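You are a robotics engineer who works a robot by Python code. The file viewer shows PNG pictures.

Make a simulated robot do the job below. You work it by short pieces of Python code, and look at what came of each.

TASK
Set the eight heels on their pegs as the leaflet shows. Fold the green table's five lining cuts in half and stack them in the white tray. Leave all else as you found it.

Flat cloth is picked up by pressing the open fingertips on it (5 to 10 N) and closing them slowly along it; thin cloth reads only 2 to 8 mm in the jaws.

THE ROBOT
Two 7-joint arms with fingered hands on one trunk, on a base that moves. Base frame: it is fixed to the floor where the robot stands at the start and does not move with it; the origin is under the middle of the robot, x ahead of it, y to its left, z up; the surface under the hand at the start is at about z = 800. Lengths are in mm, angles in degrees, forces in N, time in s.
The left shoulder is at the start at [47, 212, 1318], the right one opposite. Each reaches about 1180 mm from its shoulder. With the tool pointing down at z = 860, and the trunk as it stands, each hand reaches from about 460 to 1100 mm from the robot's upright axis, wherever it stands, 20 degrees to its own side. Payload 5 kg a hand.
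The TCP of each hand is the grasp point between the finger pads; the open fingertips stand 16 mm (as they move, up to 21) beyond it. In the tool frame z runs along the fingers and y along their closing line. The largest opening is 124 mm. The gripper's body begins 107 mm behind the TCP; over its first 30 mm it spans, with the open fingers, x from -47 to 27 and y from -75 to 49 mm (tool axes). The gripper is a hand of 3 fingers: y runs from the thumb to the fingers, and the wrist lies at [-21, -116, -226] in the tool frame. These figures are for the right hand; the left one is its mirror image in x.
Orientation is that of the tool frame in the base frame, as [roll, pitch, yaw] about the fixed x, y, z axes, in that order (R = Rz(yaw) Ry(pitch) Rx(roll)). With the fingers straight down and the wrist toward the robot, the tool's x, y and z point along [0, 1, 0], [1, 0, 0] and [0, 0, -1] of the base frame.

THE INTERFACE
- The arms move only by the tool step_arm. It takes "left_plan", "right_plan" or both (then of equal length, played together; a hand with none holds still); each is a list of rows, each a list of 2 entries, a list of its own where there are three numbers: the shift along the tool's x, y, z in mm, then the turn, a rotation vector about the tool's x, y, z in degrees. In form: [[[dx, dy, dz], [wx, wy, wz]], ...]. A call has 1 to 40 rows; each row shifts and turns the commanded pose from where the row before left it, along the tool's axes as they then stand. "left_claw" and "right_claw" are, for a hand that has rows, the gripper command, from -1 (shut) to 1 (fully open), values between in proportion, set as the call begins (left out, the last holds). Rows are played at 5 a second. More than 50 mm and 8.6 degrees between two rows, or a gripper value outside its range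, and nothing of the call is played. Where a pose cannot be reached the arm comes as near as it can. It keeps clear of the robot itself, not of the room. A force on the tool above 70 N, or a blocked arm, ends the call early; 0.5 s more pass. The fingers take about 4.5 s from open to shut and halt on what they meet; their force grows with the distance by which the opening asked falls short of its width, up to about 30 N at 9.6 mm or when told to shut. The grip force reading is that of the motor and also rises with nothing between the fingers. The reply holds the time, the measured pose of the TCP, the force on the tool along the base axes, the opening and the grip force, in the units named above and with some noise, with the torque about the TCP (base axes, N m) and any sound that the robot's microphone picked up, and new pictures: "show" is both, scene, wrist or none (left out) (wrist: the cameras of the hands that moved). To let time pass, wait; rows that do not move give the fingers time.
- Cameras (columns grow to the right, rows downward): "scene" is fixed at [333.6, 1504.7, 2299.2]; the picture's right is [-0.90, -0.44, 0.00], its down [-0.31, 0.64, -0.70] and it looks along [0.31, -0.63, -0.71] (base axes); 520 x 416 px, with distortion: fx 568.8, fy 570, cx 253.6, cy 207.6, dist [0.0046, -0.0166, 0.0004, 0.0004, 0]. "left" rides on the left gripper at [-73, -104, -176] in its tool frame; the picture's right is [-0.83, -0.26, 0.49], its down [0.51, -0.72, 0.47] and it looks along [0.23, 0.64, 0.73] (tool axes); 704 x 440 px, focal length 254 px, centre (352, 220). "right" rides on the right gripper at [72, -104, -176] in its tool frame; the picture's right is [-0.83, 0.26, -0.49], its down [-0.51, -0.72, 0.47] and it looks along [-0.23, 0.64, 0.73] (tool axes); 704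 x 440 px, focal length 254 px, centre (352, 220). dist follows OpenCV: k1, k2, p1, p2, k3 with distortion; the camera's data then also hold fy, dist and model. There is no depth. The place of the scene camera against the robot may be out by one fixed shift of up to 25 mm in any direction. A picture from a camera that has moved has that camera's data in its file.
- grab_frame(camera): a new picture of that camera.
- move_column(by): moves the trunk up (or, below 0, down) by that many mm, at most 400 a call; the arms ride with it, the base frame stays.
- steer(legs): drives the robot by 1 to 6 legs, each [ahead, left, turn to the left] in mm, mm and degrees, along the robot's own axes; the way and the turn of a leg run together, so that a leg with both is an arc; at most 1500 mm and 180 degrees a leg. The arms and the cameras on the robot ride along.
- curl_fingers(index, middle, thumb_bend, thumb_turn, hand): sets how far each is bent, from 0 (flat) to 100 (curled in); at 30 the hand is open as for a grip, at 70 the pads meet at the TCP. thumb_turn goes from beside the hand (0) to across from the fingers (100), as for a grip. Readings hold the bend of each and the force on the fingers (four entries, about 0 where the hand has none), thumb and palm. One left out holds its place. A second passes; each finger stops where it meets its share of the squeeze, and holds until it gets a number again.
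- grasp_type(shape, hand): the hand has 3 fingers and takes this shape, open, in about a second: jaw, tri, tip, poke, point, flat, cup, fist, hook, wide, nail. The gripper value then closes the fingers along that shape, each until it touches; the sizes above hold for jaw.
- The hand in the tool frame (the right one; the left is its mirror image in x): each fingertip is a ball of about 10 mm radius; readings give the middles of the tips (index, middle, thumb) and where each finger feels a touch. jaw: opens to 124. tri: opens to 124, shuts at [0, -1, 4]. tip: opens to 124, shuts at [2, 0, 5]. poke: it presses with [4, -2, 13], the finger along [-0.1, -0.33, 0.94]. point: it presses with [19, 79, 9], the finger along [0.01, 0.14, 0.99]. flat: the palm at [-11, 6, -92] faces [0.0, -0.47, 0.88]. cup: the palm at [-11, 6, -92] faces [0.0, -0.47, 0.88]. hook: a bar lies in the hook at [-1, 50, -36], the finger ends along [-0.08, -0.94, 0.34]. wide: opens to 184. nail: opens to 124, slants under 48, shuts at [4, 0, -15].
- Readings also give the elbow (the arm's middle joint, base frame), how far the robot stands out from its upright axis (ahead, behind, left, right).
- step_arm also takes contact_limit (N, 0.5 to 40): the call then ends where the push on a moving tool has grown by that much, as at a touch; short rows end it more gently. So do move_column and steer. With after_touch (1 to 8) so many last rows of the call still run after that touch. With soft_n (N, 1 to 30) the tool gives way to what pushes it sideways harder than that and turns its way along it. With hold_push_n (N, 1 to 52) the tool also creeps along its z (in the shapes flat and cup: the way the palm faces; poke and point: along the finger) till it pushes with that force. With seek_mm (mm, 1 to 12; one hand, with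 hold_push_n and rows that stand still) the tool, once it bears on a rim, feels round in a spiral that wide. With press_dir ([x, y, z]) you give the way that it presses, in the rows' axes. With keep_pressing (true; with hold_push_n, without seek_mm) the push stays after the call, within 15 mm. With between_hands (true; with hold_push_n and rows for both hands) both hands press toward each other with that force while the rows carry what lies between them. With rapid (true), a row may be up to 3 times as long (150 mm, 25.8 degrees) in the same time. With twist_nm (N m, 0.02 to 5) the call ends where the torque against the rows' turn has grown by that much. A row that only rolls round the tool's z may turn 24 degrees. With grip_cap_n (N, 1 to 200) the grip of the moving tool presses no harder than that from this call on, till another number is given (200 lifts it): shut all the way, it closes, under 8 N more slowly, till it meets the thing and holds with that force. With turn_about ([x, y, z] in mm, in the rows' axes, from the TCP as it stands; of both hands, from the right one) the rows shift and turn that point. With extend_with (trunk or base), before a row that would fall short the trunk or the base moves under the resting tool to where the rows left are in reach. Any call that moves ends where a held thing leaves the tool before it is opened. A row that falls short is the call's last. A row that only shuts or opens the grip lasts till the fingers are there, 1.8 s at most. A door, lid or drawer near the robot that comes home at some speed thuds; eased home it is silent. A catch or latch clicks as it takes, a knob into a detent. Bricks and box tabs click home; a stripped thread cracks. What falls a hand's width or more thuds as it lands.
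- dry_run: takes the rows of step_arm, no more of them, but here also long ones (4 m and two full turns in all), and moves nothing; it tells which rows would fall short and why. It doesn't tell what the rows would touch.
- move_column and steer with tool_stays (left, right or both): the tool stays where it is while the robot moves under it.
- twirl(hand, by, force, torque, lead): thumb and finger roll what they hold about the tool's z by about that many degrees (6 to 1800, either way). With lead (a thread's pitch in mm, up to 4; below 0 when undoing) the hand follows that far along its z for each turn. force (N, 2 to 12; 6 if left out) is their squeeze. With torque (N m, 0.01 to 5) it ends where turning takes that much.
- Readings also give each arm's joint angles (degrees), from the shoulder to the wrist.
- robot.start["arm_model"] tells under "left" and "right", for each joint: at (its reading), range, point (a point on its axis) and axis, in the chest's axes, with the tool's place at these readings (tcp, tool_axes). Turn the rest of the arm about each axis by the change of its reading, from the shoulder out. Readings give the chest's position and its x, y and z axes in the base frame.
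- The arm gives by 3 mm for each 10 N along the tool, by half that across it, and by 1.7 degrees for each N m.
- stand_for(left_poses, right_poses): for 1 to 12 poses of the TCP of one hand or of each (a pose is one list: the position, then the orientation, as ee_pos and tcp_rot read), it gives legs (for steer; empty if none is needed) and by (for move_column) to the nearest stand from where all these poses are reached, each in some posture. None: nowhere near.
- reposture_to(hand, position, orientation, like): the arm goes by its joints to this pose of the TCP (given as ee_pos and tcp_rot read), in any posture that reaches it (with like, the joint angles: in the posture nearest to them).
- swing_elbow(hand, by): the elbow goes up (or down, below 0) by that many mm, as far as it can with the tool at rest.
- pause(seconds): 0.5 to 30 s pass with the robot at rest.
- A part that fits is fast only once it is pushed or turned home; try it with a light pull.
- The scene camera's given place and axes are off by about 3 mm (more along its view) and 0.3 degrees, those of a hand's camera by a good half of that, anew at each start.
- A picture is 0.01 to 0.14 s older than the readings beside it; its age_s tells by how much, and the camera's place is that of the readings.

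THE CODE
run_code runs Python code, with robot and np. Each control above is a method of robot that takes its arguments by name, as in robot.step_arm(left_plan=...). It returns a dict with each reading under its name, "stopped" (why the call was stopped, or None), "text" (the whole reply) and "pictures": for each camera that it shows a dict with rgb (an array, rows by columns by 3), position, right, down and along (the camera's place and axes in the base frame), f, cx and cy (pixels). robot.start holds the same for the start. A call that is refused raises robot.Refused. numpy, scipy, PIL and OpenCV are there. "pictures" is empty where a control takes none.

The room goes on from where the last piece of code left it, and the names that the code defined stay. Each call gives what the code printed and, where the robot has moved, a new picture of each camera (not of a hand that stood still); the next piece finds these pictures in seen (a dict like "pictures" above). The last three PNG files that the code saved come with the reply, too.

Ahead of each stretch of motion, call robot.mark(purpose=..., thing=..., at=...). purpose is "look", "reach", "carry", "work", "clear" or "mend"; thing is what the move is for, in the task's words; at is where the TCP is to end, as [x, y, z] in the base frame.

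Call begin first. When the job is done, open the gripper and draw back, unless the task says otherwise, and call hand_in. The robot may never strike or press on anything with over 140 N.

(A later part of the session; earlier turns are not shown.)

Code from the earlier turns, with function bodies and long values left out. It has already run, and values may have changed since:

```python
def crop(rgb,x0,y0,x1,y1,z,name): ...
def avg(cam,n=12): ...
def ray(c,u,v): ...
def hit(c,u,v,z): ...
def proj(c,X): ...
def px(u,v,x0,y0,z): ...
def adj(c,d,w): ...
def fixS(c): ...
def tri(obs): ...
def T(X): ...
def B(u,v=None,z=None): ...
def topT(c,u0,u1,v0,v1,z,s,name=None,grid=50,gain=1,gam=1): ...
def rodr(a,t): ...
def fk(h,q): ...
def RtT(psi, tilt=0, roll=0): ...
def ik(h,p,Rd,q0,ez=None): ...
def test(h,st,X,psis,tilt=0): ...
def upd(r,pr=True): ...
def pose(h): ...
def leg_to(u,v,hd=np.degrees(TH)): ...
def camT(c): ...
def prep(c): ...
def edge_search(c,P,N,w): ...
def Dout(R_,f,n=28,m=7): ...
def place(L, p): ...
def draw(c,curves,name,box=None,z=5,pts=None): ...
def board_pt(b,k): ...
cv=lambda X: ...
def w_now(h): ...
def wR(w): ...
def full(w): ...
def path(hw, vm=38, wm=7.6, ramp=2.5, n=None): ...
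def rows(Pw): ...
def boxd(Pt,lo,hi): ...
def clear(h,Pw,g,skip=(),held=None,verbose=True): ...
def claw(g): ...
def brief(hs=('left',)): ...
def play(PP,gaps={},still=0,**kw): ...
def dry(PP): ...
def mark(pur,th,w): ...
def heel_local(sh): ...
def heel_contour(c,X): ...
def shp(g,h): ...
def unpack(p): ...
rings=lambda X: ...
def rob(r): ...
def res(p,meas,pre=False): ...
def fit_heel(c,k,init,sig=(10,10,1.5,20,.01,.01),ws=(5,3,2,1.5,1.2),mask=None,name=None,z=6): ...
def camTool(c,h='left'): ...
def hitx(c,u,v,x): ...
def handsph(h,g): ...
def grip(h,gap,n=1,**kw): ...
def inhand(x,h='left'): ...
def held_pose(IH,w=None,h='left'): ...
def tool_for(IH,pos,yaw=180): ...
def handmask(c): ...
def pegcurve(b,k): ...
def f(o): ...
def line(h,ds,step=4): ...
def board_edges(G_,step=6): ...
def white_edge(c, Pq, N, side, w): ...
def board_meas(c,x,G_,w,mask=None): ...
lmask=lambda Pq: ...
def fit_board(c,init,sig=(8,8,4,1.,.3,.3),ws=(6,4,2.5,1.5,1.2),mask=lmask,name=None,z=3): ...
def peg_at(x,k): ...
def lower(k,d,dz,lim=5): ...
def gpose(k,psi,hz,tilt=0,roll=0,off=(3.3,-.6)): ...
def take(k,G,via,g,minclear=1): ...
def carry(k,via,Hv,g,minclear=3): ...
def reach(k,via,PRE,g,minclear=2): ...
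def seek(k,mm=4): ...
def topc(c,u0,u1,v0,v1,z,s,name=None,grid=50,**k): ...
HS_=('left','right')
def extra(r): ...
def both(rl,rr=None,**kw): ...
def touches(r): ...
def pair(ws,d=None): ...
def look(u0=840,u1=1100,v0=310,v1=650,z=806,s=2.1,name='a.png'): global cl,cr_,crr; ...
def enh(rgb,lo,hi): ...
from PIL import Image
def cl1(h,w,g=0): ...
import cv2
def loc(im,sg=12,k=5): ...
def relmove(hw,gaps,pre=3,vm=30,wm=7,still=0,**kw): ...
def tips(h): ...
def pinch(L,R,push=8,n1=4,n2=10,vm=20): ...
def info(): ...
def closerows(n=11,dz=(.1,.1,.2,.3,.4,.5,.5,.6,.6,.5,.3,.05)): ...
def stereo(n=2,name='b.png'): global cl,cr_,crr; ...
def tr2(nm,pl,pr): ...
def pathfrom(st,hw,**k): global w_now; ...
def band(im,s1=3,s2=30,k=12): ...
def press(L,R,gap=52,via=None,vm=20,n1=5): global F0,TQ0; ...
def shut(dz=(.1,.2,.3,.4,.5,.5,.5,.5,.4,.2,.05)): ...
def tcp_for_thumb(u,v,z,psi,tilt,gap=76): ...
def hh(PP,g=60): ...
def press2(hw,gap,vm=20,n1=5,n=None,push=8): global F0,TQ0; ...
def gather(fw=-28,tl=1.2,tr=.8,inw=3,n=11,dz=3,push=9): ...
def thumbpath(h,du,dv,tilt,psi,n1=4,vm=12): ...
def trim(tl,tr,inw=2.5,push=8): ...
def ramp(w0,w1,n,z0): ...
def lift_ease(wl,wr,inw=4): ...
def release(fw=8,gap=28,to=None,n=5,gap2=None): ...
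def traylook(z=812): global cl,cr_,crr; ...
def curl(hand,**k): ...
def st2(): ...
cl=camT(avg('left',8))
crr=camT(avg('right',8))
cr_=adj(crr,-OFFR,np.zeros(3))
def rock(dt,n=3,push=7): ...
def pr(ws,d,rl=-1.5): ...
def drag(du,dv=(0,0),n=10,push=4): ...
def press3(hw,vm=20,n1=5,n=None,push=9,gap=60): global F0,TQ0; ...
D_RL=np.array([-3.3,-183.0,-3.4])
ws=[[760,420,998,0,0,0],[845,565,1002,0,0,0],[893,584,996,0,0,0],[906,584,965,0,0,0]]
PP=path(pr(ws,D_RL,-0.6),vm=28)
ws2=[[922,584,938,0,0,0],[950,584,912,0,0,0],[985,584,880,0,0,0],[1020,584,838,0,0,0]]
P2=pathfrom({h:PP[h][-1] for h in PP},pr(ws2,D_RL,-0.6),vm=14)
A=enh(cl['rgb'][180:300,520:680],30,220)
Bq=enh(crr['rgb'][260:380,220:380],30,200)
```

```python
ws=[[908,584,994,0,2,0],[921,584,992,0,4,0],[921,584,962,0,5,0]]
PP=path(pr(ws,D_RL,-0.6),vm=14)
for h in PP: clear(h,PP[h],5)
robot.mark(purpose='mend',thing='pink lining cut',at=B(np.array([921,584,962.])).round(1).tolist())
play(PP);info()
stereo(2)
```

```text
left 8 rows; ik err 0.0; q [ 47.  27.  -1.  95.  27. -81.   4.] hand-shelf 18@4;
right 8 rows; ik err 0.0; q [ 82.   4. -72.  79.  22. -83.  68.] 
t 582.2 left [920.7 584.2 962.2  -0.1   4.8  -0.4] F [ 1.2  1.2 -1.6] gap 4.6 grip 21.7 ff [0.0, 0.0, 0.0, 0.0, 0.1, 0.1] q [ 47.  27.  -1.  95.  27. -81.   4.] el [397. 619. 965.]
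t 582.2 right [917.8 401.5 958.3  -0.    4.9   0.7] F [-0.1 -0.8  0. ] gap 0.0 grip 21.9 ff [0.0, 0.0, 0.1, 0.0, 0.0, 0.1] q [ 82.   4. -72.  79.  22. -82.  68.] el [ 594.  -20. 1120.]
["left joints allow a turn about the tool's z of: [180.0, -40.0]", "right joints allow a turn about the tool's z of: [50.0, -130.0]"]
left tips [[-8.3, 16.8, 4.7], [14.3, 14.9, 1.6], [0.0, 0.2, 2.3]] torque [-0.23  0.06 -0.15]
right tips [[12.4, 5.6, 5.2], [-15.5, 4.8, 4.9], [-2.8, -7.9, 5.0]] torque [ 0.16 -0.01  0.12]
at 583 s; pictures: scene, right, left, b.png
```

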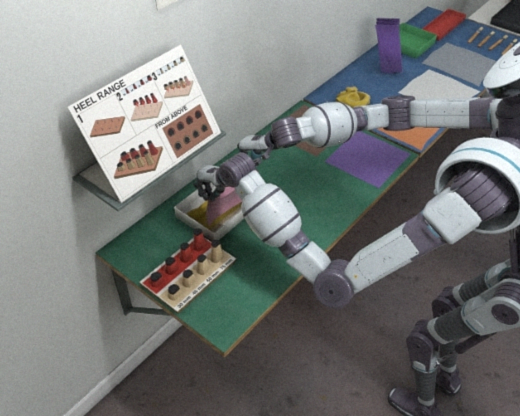

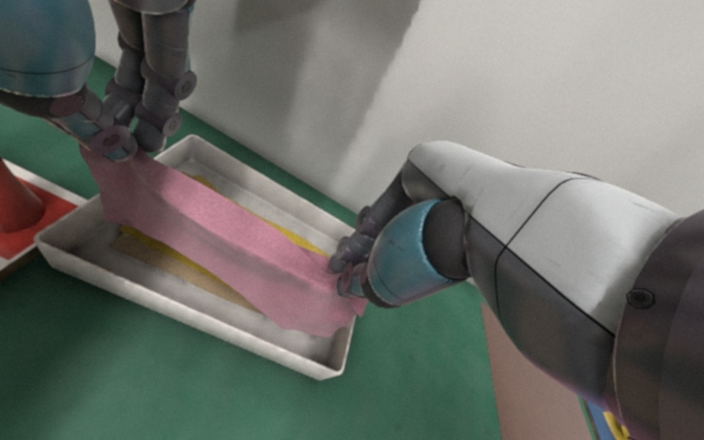

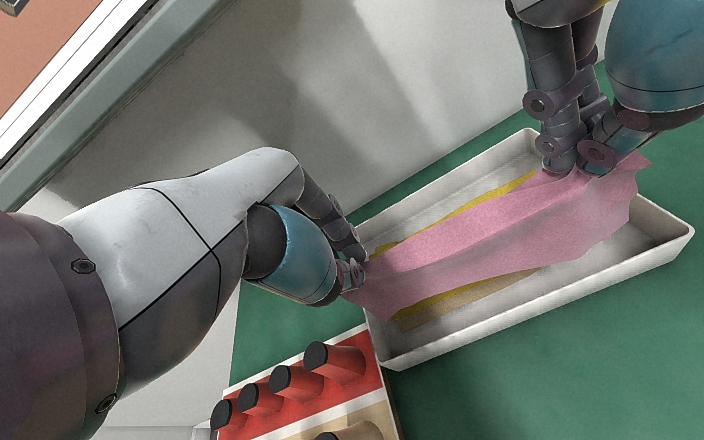

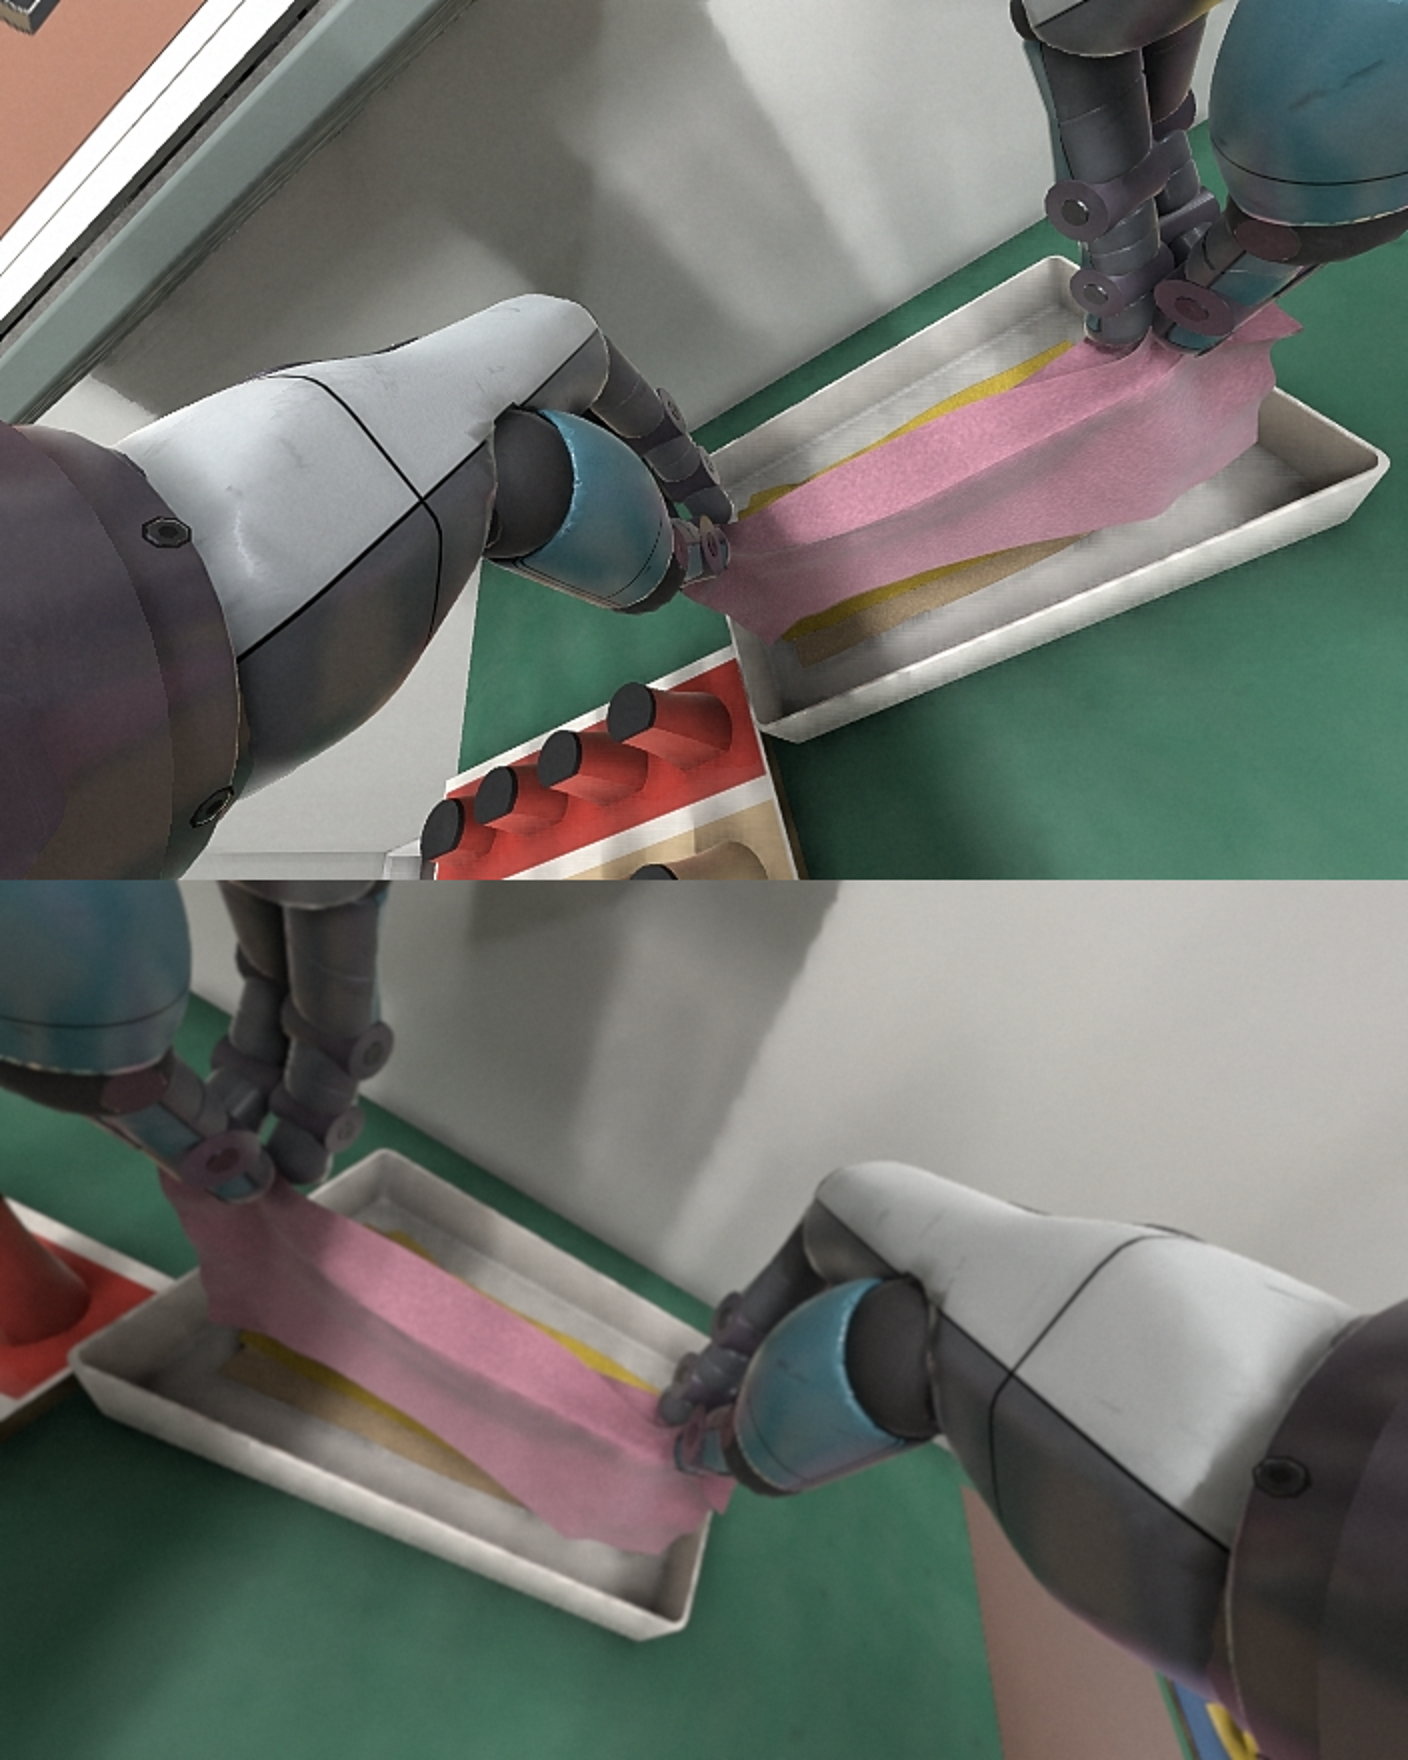

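```python
ws2=[[938,584,943,0,7,0],[966,584,916,0,10,0],[1002,584,882,0,13,0],[1034,584,843,0,16,0]]
P2=path(pr(ws2,D_RL,-0.6),vm=13)
for h in P2: clear(h,P2[h],5); clear(h,P2[h][-1:],26)
dry(P2)
robot.mark(purpose='carry',thing='pink lining cut',at=B(np.array([1034,584,843.])).round(1).tolist())
play(P2);info()
stereo(2);traylook(815)
```

```text
left 16 rows; ik err 0.0; q [ 50.  21.  -3.  72.  24. -51.  -4.] hand-tray 3@16; hand-table 24@16;
left 0 rows; ik err 0.0; q [ 50.  21.  -4.  72.  24. -50.  -4.] hand-tray -3@0; hand-table 21@0;
right 16 rows; ik err 0.0; q [ 80.  -4. -78.  52.   9. -57.  73.] hand-tray 6@16; hand-table 20@16;
right 0 rows; ik err 0.0; q [ 80.  -3. -78.  52.   9. -57.  74.] hand-tray -3@0; hand-table 17@0;
every row is in reach
left fingertips at the last pose, as now bent (base frame): [[1162.0, 296.0, 843.0], [1165.0, 319.0, 845.0], [1147.0, 308.0, 841.0]]
right fingertips at the last pose, as now bent (base frame): [[1107.0, 141.0, 836.0], [1100.0, 115.0, 838.0], [1091.0, 131.0, 834.0]]
t 586.8 left [1033.9  583.7  843.6   -0.    15.8   -0.8] F [ 1.4  0.9 -2.1] gap 4.6 grip 22.0 ff [0.0, 0.0, 0.0, 0.1, 0.1, 0.0] q [ 50.  21.  -4.  72.  24. -51.  -4.] el [425. 572. 958.]
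t 586.8 right [1030.6  399.5  840.4   -0.3   16.     0.4] F [-0.2 -0.1  0.2] gap 0.0 grip 21.6 ff [0.1, 0.0, 0.0, 0.0, 0.1, 0.0] q [ 82.  -3. -83.  52.  12. -57.  77.] el [ 587.   38. 1114.]
["left joints allow a turn about the tool's z of: [90.0, -40.0]", "right joints allow a turn about the tool's z of: [40.0, -50.0]"]
left tips [[-8.3, 16.8, 4.7], [14.3, 14.9, 1.6], [0.0, 0.2, 2.3]] torque [-0.21 -0.07 -0.17]
right tips [[12.4, 5.6, 5.2], [-15.4, 3.9, 3.1], [-2.8, -7.9, 5.0]] torque [ 0.07 -0.01  0.08]
at 587 s; pictures: scene, right, left, b.png, a.png
```

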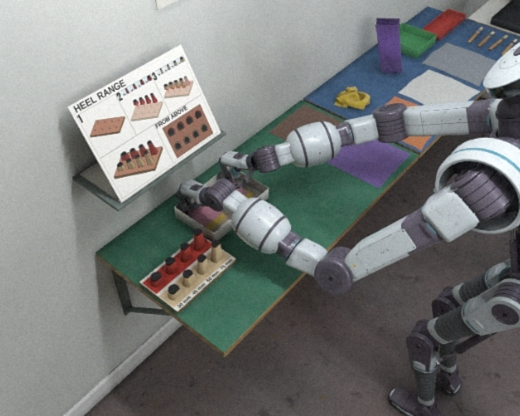

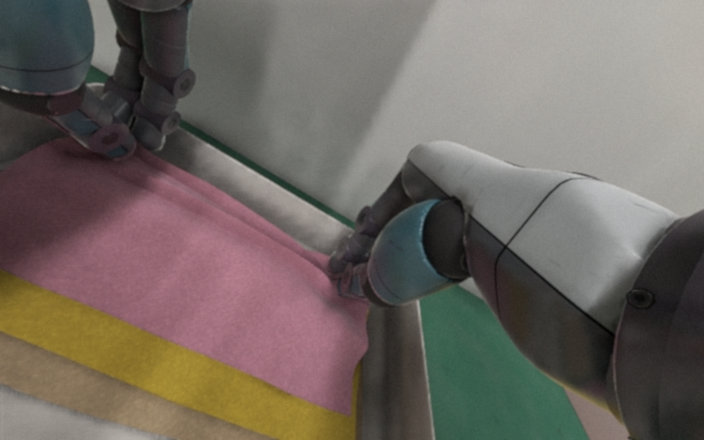

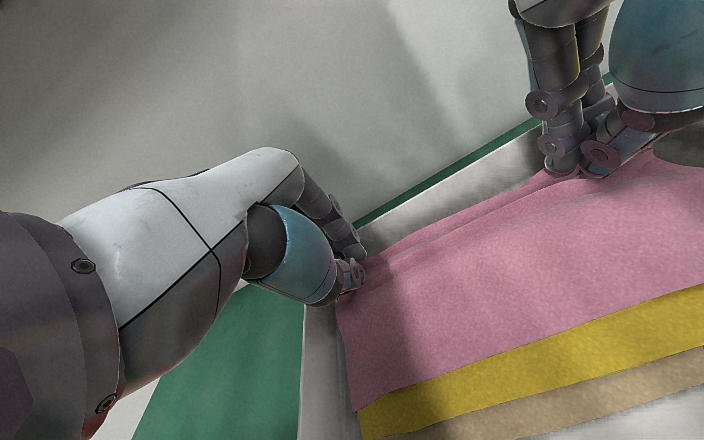

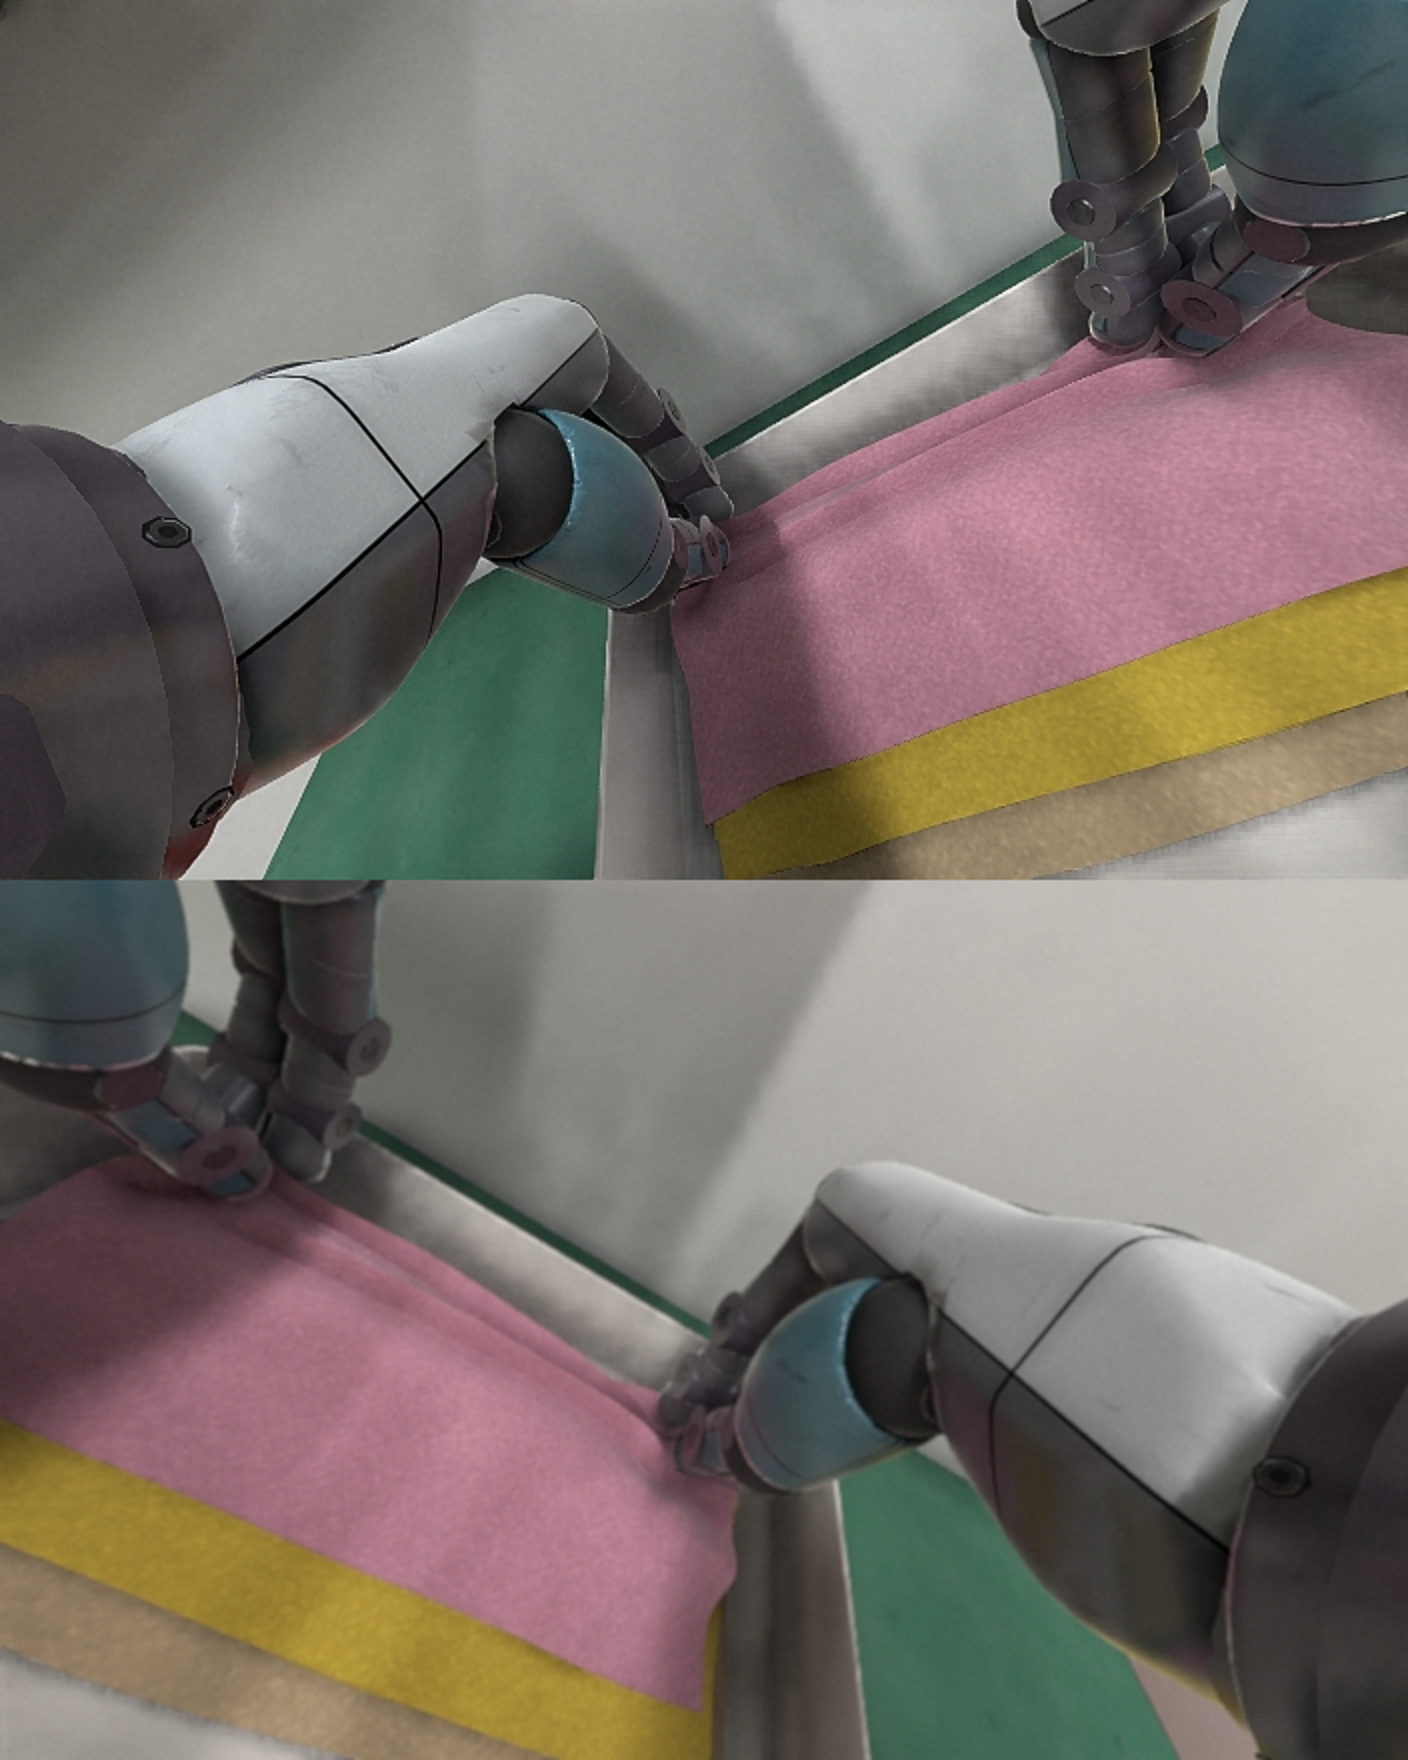

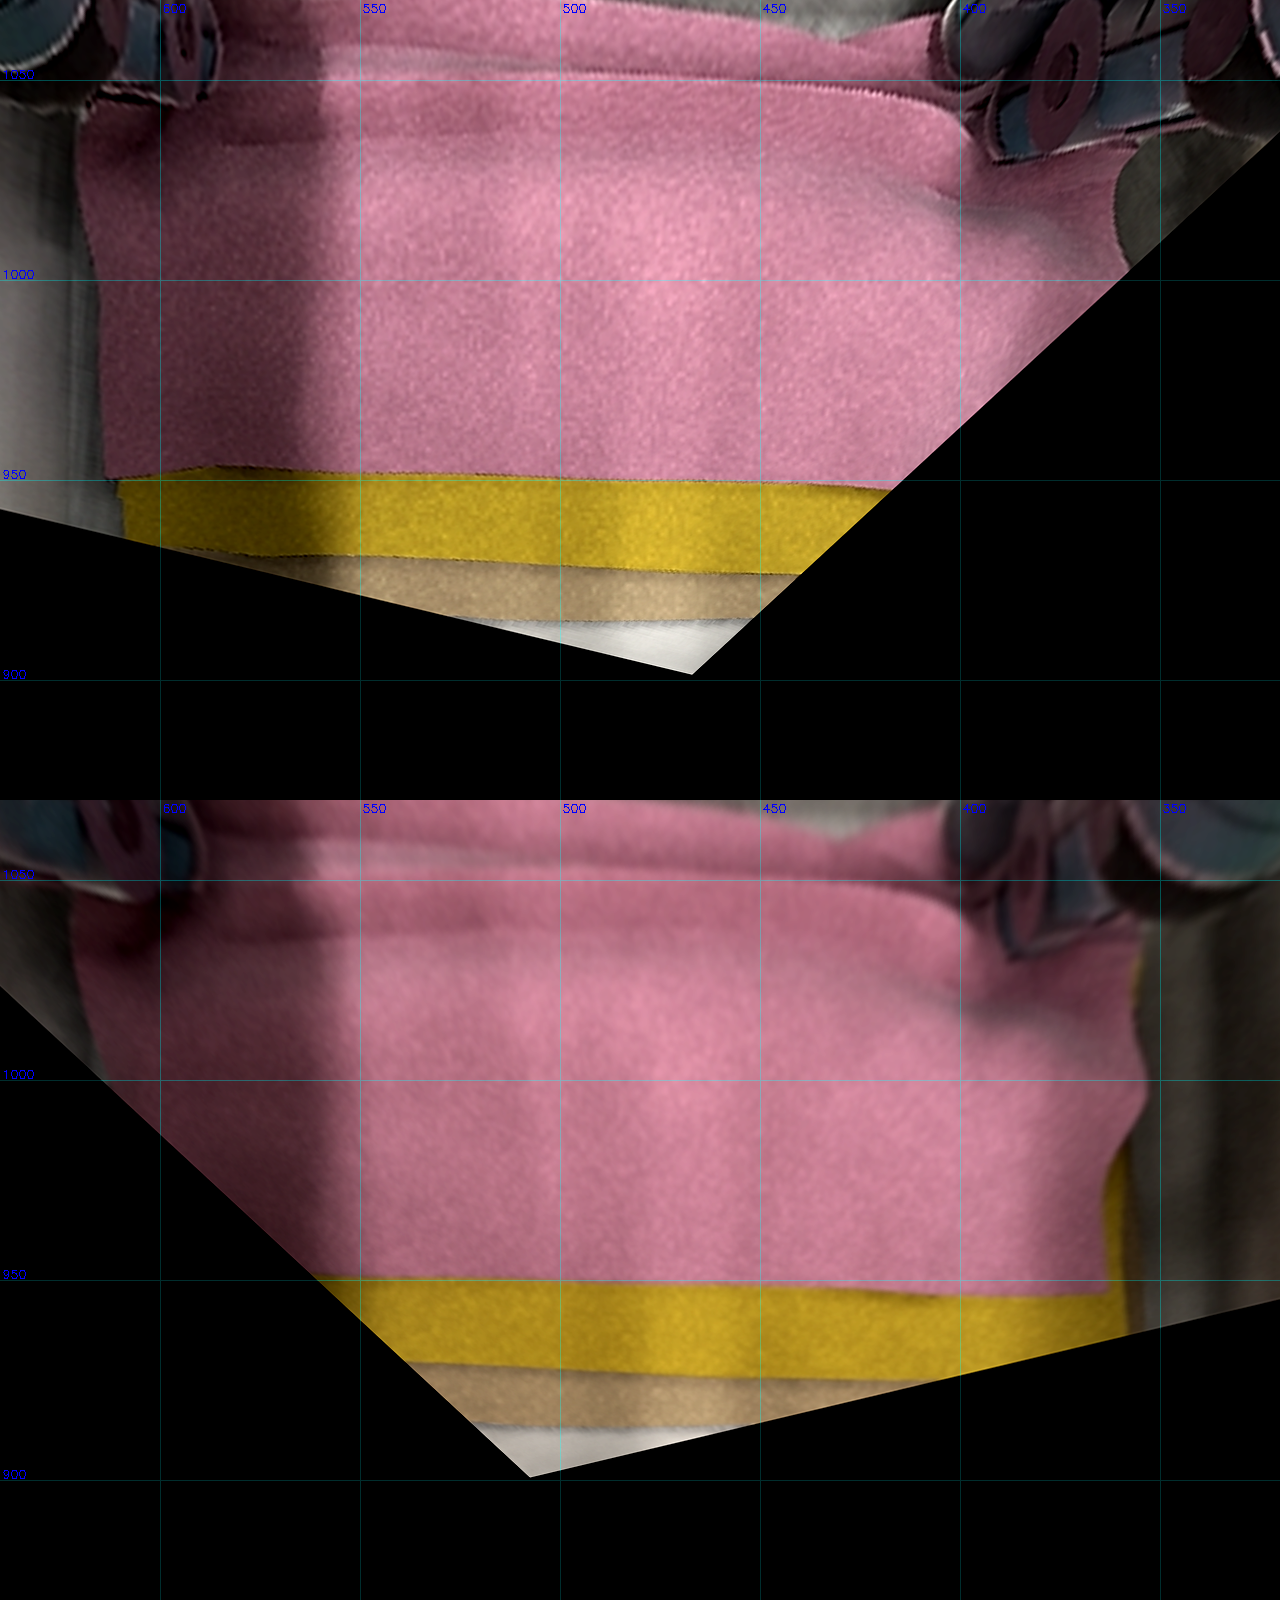

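```python
stereo(6)
A=enh(cl['rgb'][150:330,340:620],50,200);Bq=enh(crr['rgb'][130:310,90:370],40,180)
Image.fromarray(np.vstack([A,Bq])).resize((280*5,360*5),Image.BICUBIC).save('b.png')
sc=fixS(avg('scene',12))
crop(sc['rgb'],165,160,265,240,12,'a.png')
```

```text
at 587 s; pictures: b.png, a.png
```

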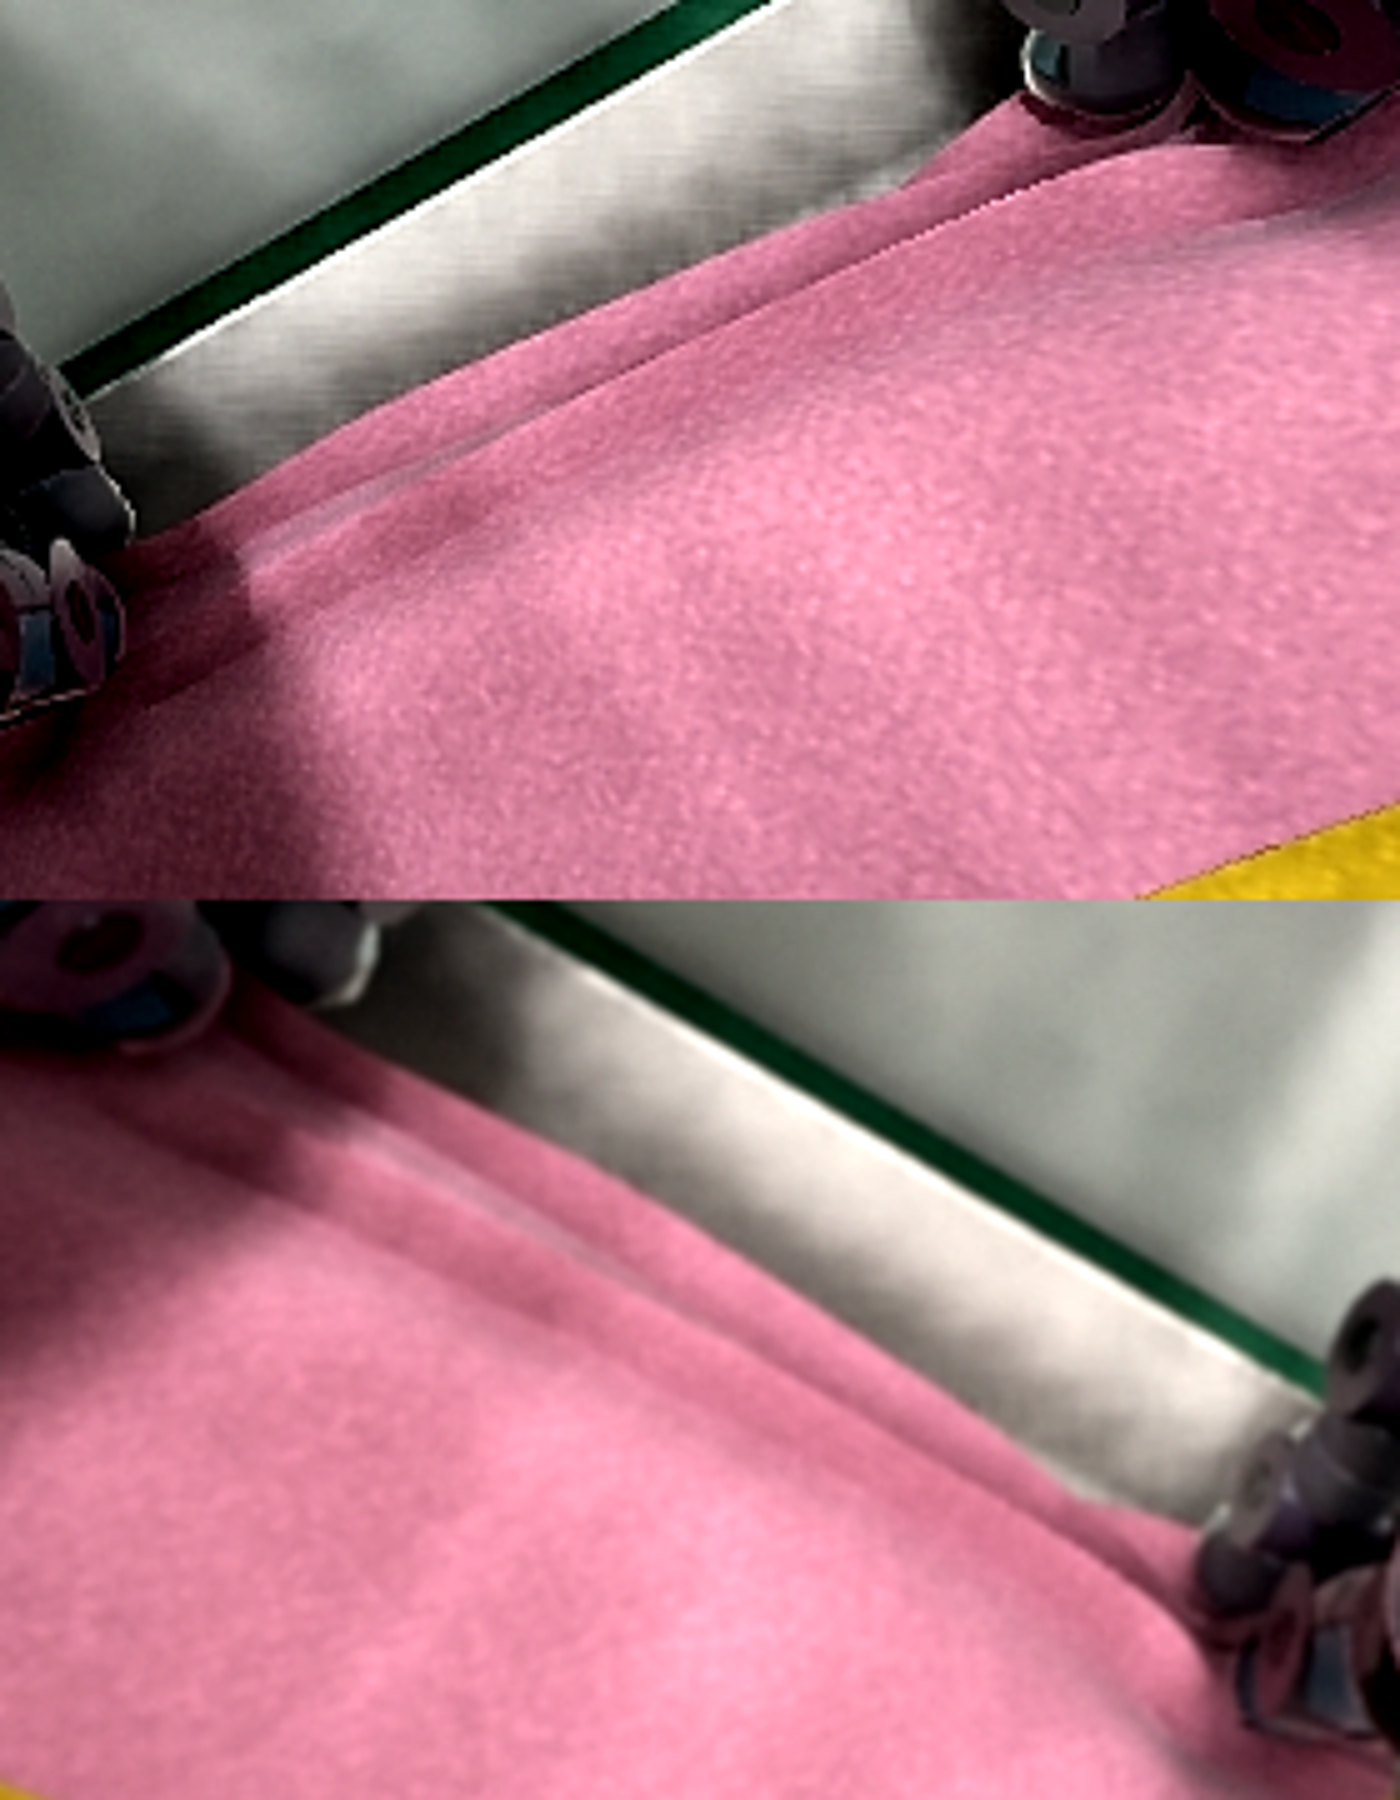

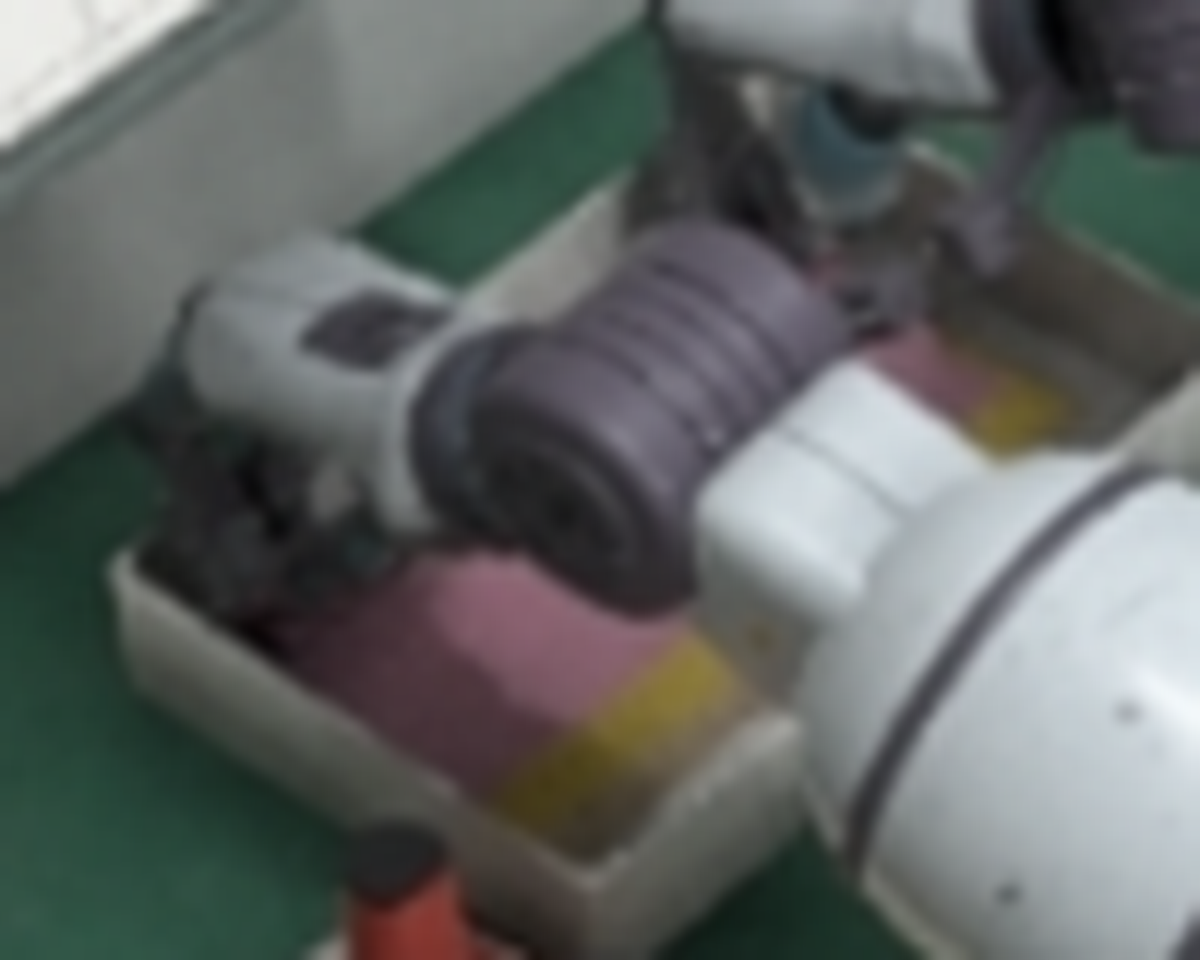

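```python
brief(HS_)
def t3(nm,a,b,oa=(340,150),ob=(90,130),s=5,yo=900):
    p,e=tri([(cl,(oa[0]+a[0]/s-.5+.5/s,oa[1]+a[1]/s-.5+.5/s)),(cr_,(ob[0]+b[0]/s-.5+.5/s,ob[1]+(b[1]-yo)/s-.5+.5/s))]);print(nm,p.round(1),e);return p
t3('top',(200,520),(390,1065))
t3('valley',(238,555),(345,1115))
t3('crest',(250,580),(315,1142))
t3('base',(265,630),(285,1195))
t3('kink',(900,188),(1085,1497))
# dense profile by plane sweep on the cloth texture
def prof(v0,v1,us,zs):
    gl=cv2.GaussianBlur(cl['rgb'].astype(np.float32).mean(2),(0,0),1.1);gr=cv2.GaussianBlur(cr_['rgb'].astype(np.float32).mean(2),(0,0),.5)
    gl=gl-cv2.GaussianBlur(gl,(0,0),6);gr=gr-cv2.GaussianBlur(gr,(0,0),6)
    out=np.zeros((len(zs),len(us)))
    for i,z in enumerate(zs):
        for j,u in enumerate(us):
            X,Y=np.meshgrid(u+np.arange(-3,3.1,1),np.arange(v0,v1,1.),indexing='ij');P=np.stack([X,Y,np.full_like(X,z)],-1)
            a=cv2.remap(gl,*np.moveaxis(proj(cl,P).astype(np.float32),-1,0),cv2.INTER_LINEAR);b=cv2.remap(gr,*np.moveaxis(proj(cr_,P).astype(np.float32),-1,0),cv2.INTER_LINEAR)
            a=a-a.mean(1,keepdims=True);b=b-b.mean(1,keepdims=True)
            out[i,j]=(a*b).sum()/np.sqrt((a*a).sum()*(b*b).sum()+1e-9)
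    return out
us=np.arange(925,1062,4.);zs=np.arange(800,846,1.)
o=prof(440,580,us,zs)
print([(int(u),int(zs[o[:,j].argmax()]),round(float(o[:,j].max()),2)) for j,u in enumerate(us)])
```

```text
t 586.8 left [1033.9  583.7  843.6   -0.    15.8   -0.8] F [ 1.4  0.9 -2.1] gap 4.6 grip 22.0 ff [0.0, 0.0, 0.0, 0.1, 0.1, 0.0] q [ 50.  21.  -4.  72.  24. -51.  -4.] el [425. 572. 958.]
t 586.8 right [1030.6  399.5  840.4   -0.3   16.     0.4] F [-0.2 -0.1  0.2] gap 0.0 grip 21.6 ff [0.1, 0.0, 0.0, 0.0, 0.1, 0.0] q [ 82.  -3. -83.  52.  12. -57.  77.] el [ 587.   38. 1114.]
top [1059.   561.1  826.6] [1.09, 1.24]
valley [1040.6  555.   831.3] [0.27, 0.26]
crest [1034.9  554.7  830. ] [0.23, 0.33]
base [1037.2  558.9  814.9] [0.22, 0.32]
kink [1063.8  428.4  811.8] [0.79, 0.65]
[(925, 811, 0.31), (929, 803, 0.24), (933, 845, 0.31), (937, 845, 0.46), (941, 840, 0.48), (945, 822, 0.5), (949, 812, 0.54), (953, 802, 0.58), (957, 800, 0.55), (961, 800, 0.42), (965, 800, 0.31), (969, 800, 0.35), (973, 800, 0.42), (977, 800, 0.55), (981, 800, 0.64), (985, 800, 0.75), (989, 800, 0.84), (993, 800, 0.89), (997, 801, 0.89), (1001, 803, 0.88), (1005, 805, 0.89), (1009, 808, 0.86), (1013, 811, 0.87), (1017, 813, 0.87), (1021, 815, 0.85), (1025, 815, 0.86), (1029, 814, 0.87), (1033, 815, 0.86), (1037, 814, 0.83), (1041, 812, 0.8), (1045, 824, 0.81), (1049, 827, 0.84), (1053, 824, 0.86), (1057, 820, 0.88), (1061, 817, 0.89)]
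at 587 s; pictures: none, as the robot has not moved
```

```python
ws=[[1004,582,886,0,12,0],[964,582,940,0,8,0],[940,582,965,0,6,0],[914,582,964,0,4,0]]
PP=path(pr(ws,D_RL,-0.6),vm=18)
for h in PP: clear(h,PP[h],5)
robot.mark(purpose='mend',thing='pink lining cut',at=B(np.array([914,582,964.])).round(1).tolist())
play(PP);info()
stereo(2)
```

```text
left 13 rows; ik err 0.0; q [ 47.  27.  -1.  96.  27. -82.   4.] hand-tray 3@0; hand-table 24@0; hand-shelf 30@10;
right 13 rows; ik err 0.0; q [ 87.   5. -78.  80.  28. -82.  72.] hand-tray 6@0; hand-table 21@0;
t 590.0 left [914.1 581.7 962.8   0.4   4.5  -0.5] F [ 1.5  1.1 -1.8] gap 4.6 grip 22.2 ff [0.0, 0.1, 0.0, 0.1, 0.0, 0.1] q [ 47.  27.  -1.  96.  26. -82.   4.] el [394. 618. 961.]
t 590.0 right [910.5 398.5 960.3   0.1   4.3   0.6] F [-0.  -0.6  0. ] gap 0.0 grip 22.3 ff [0.0, 0.0, 0.0, 0.0, 0.0, 0.0] q [ 87.   5. -78.  80.  28. -82.  73.] el [ 606.  -32. 1148.]
["left joints allow a turn about the tool's z of: [190.0, -40.0]", "right joints allow a turn about the tool's z of: [90.0, -140.0]"]
left tips [[-8.3, 16.8, 4.7], [14.3, 14.9, 1.6], [0.0, 0.2, 2.3]] torque [-0.22  0.08 -0.15]
right tips [[12.4, 5.6, 5.2], [-15.4, 3.9, 3.1], [-2.8, -7.9, 5.0]] torque [0.11 0.02 0.09]
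at 591 s; pictures: scene, right, left, b.png
```

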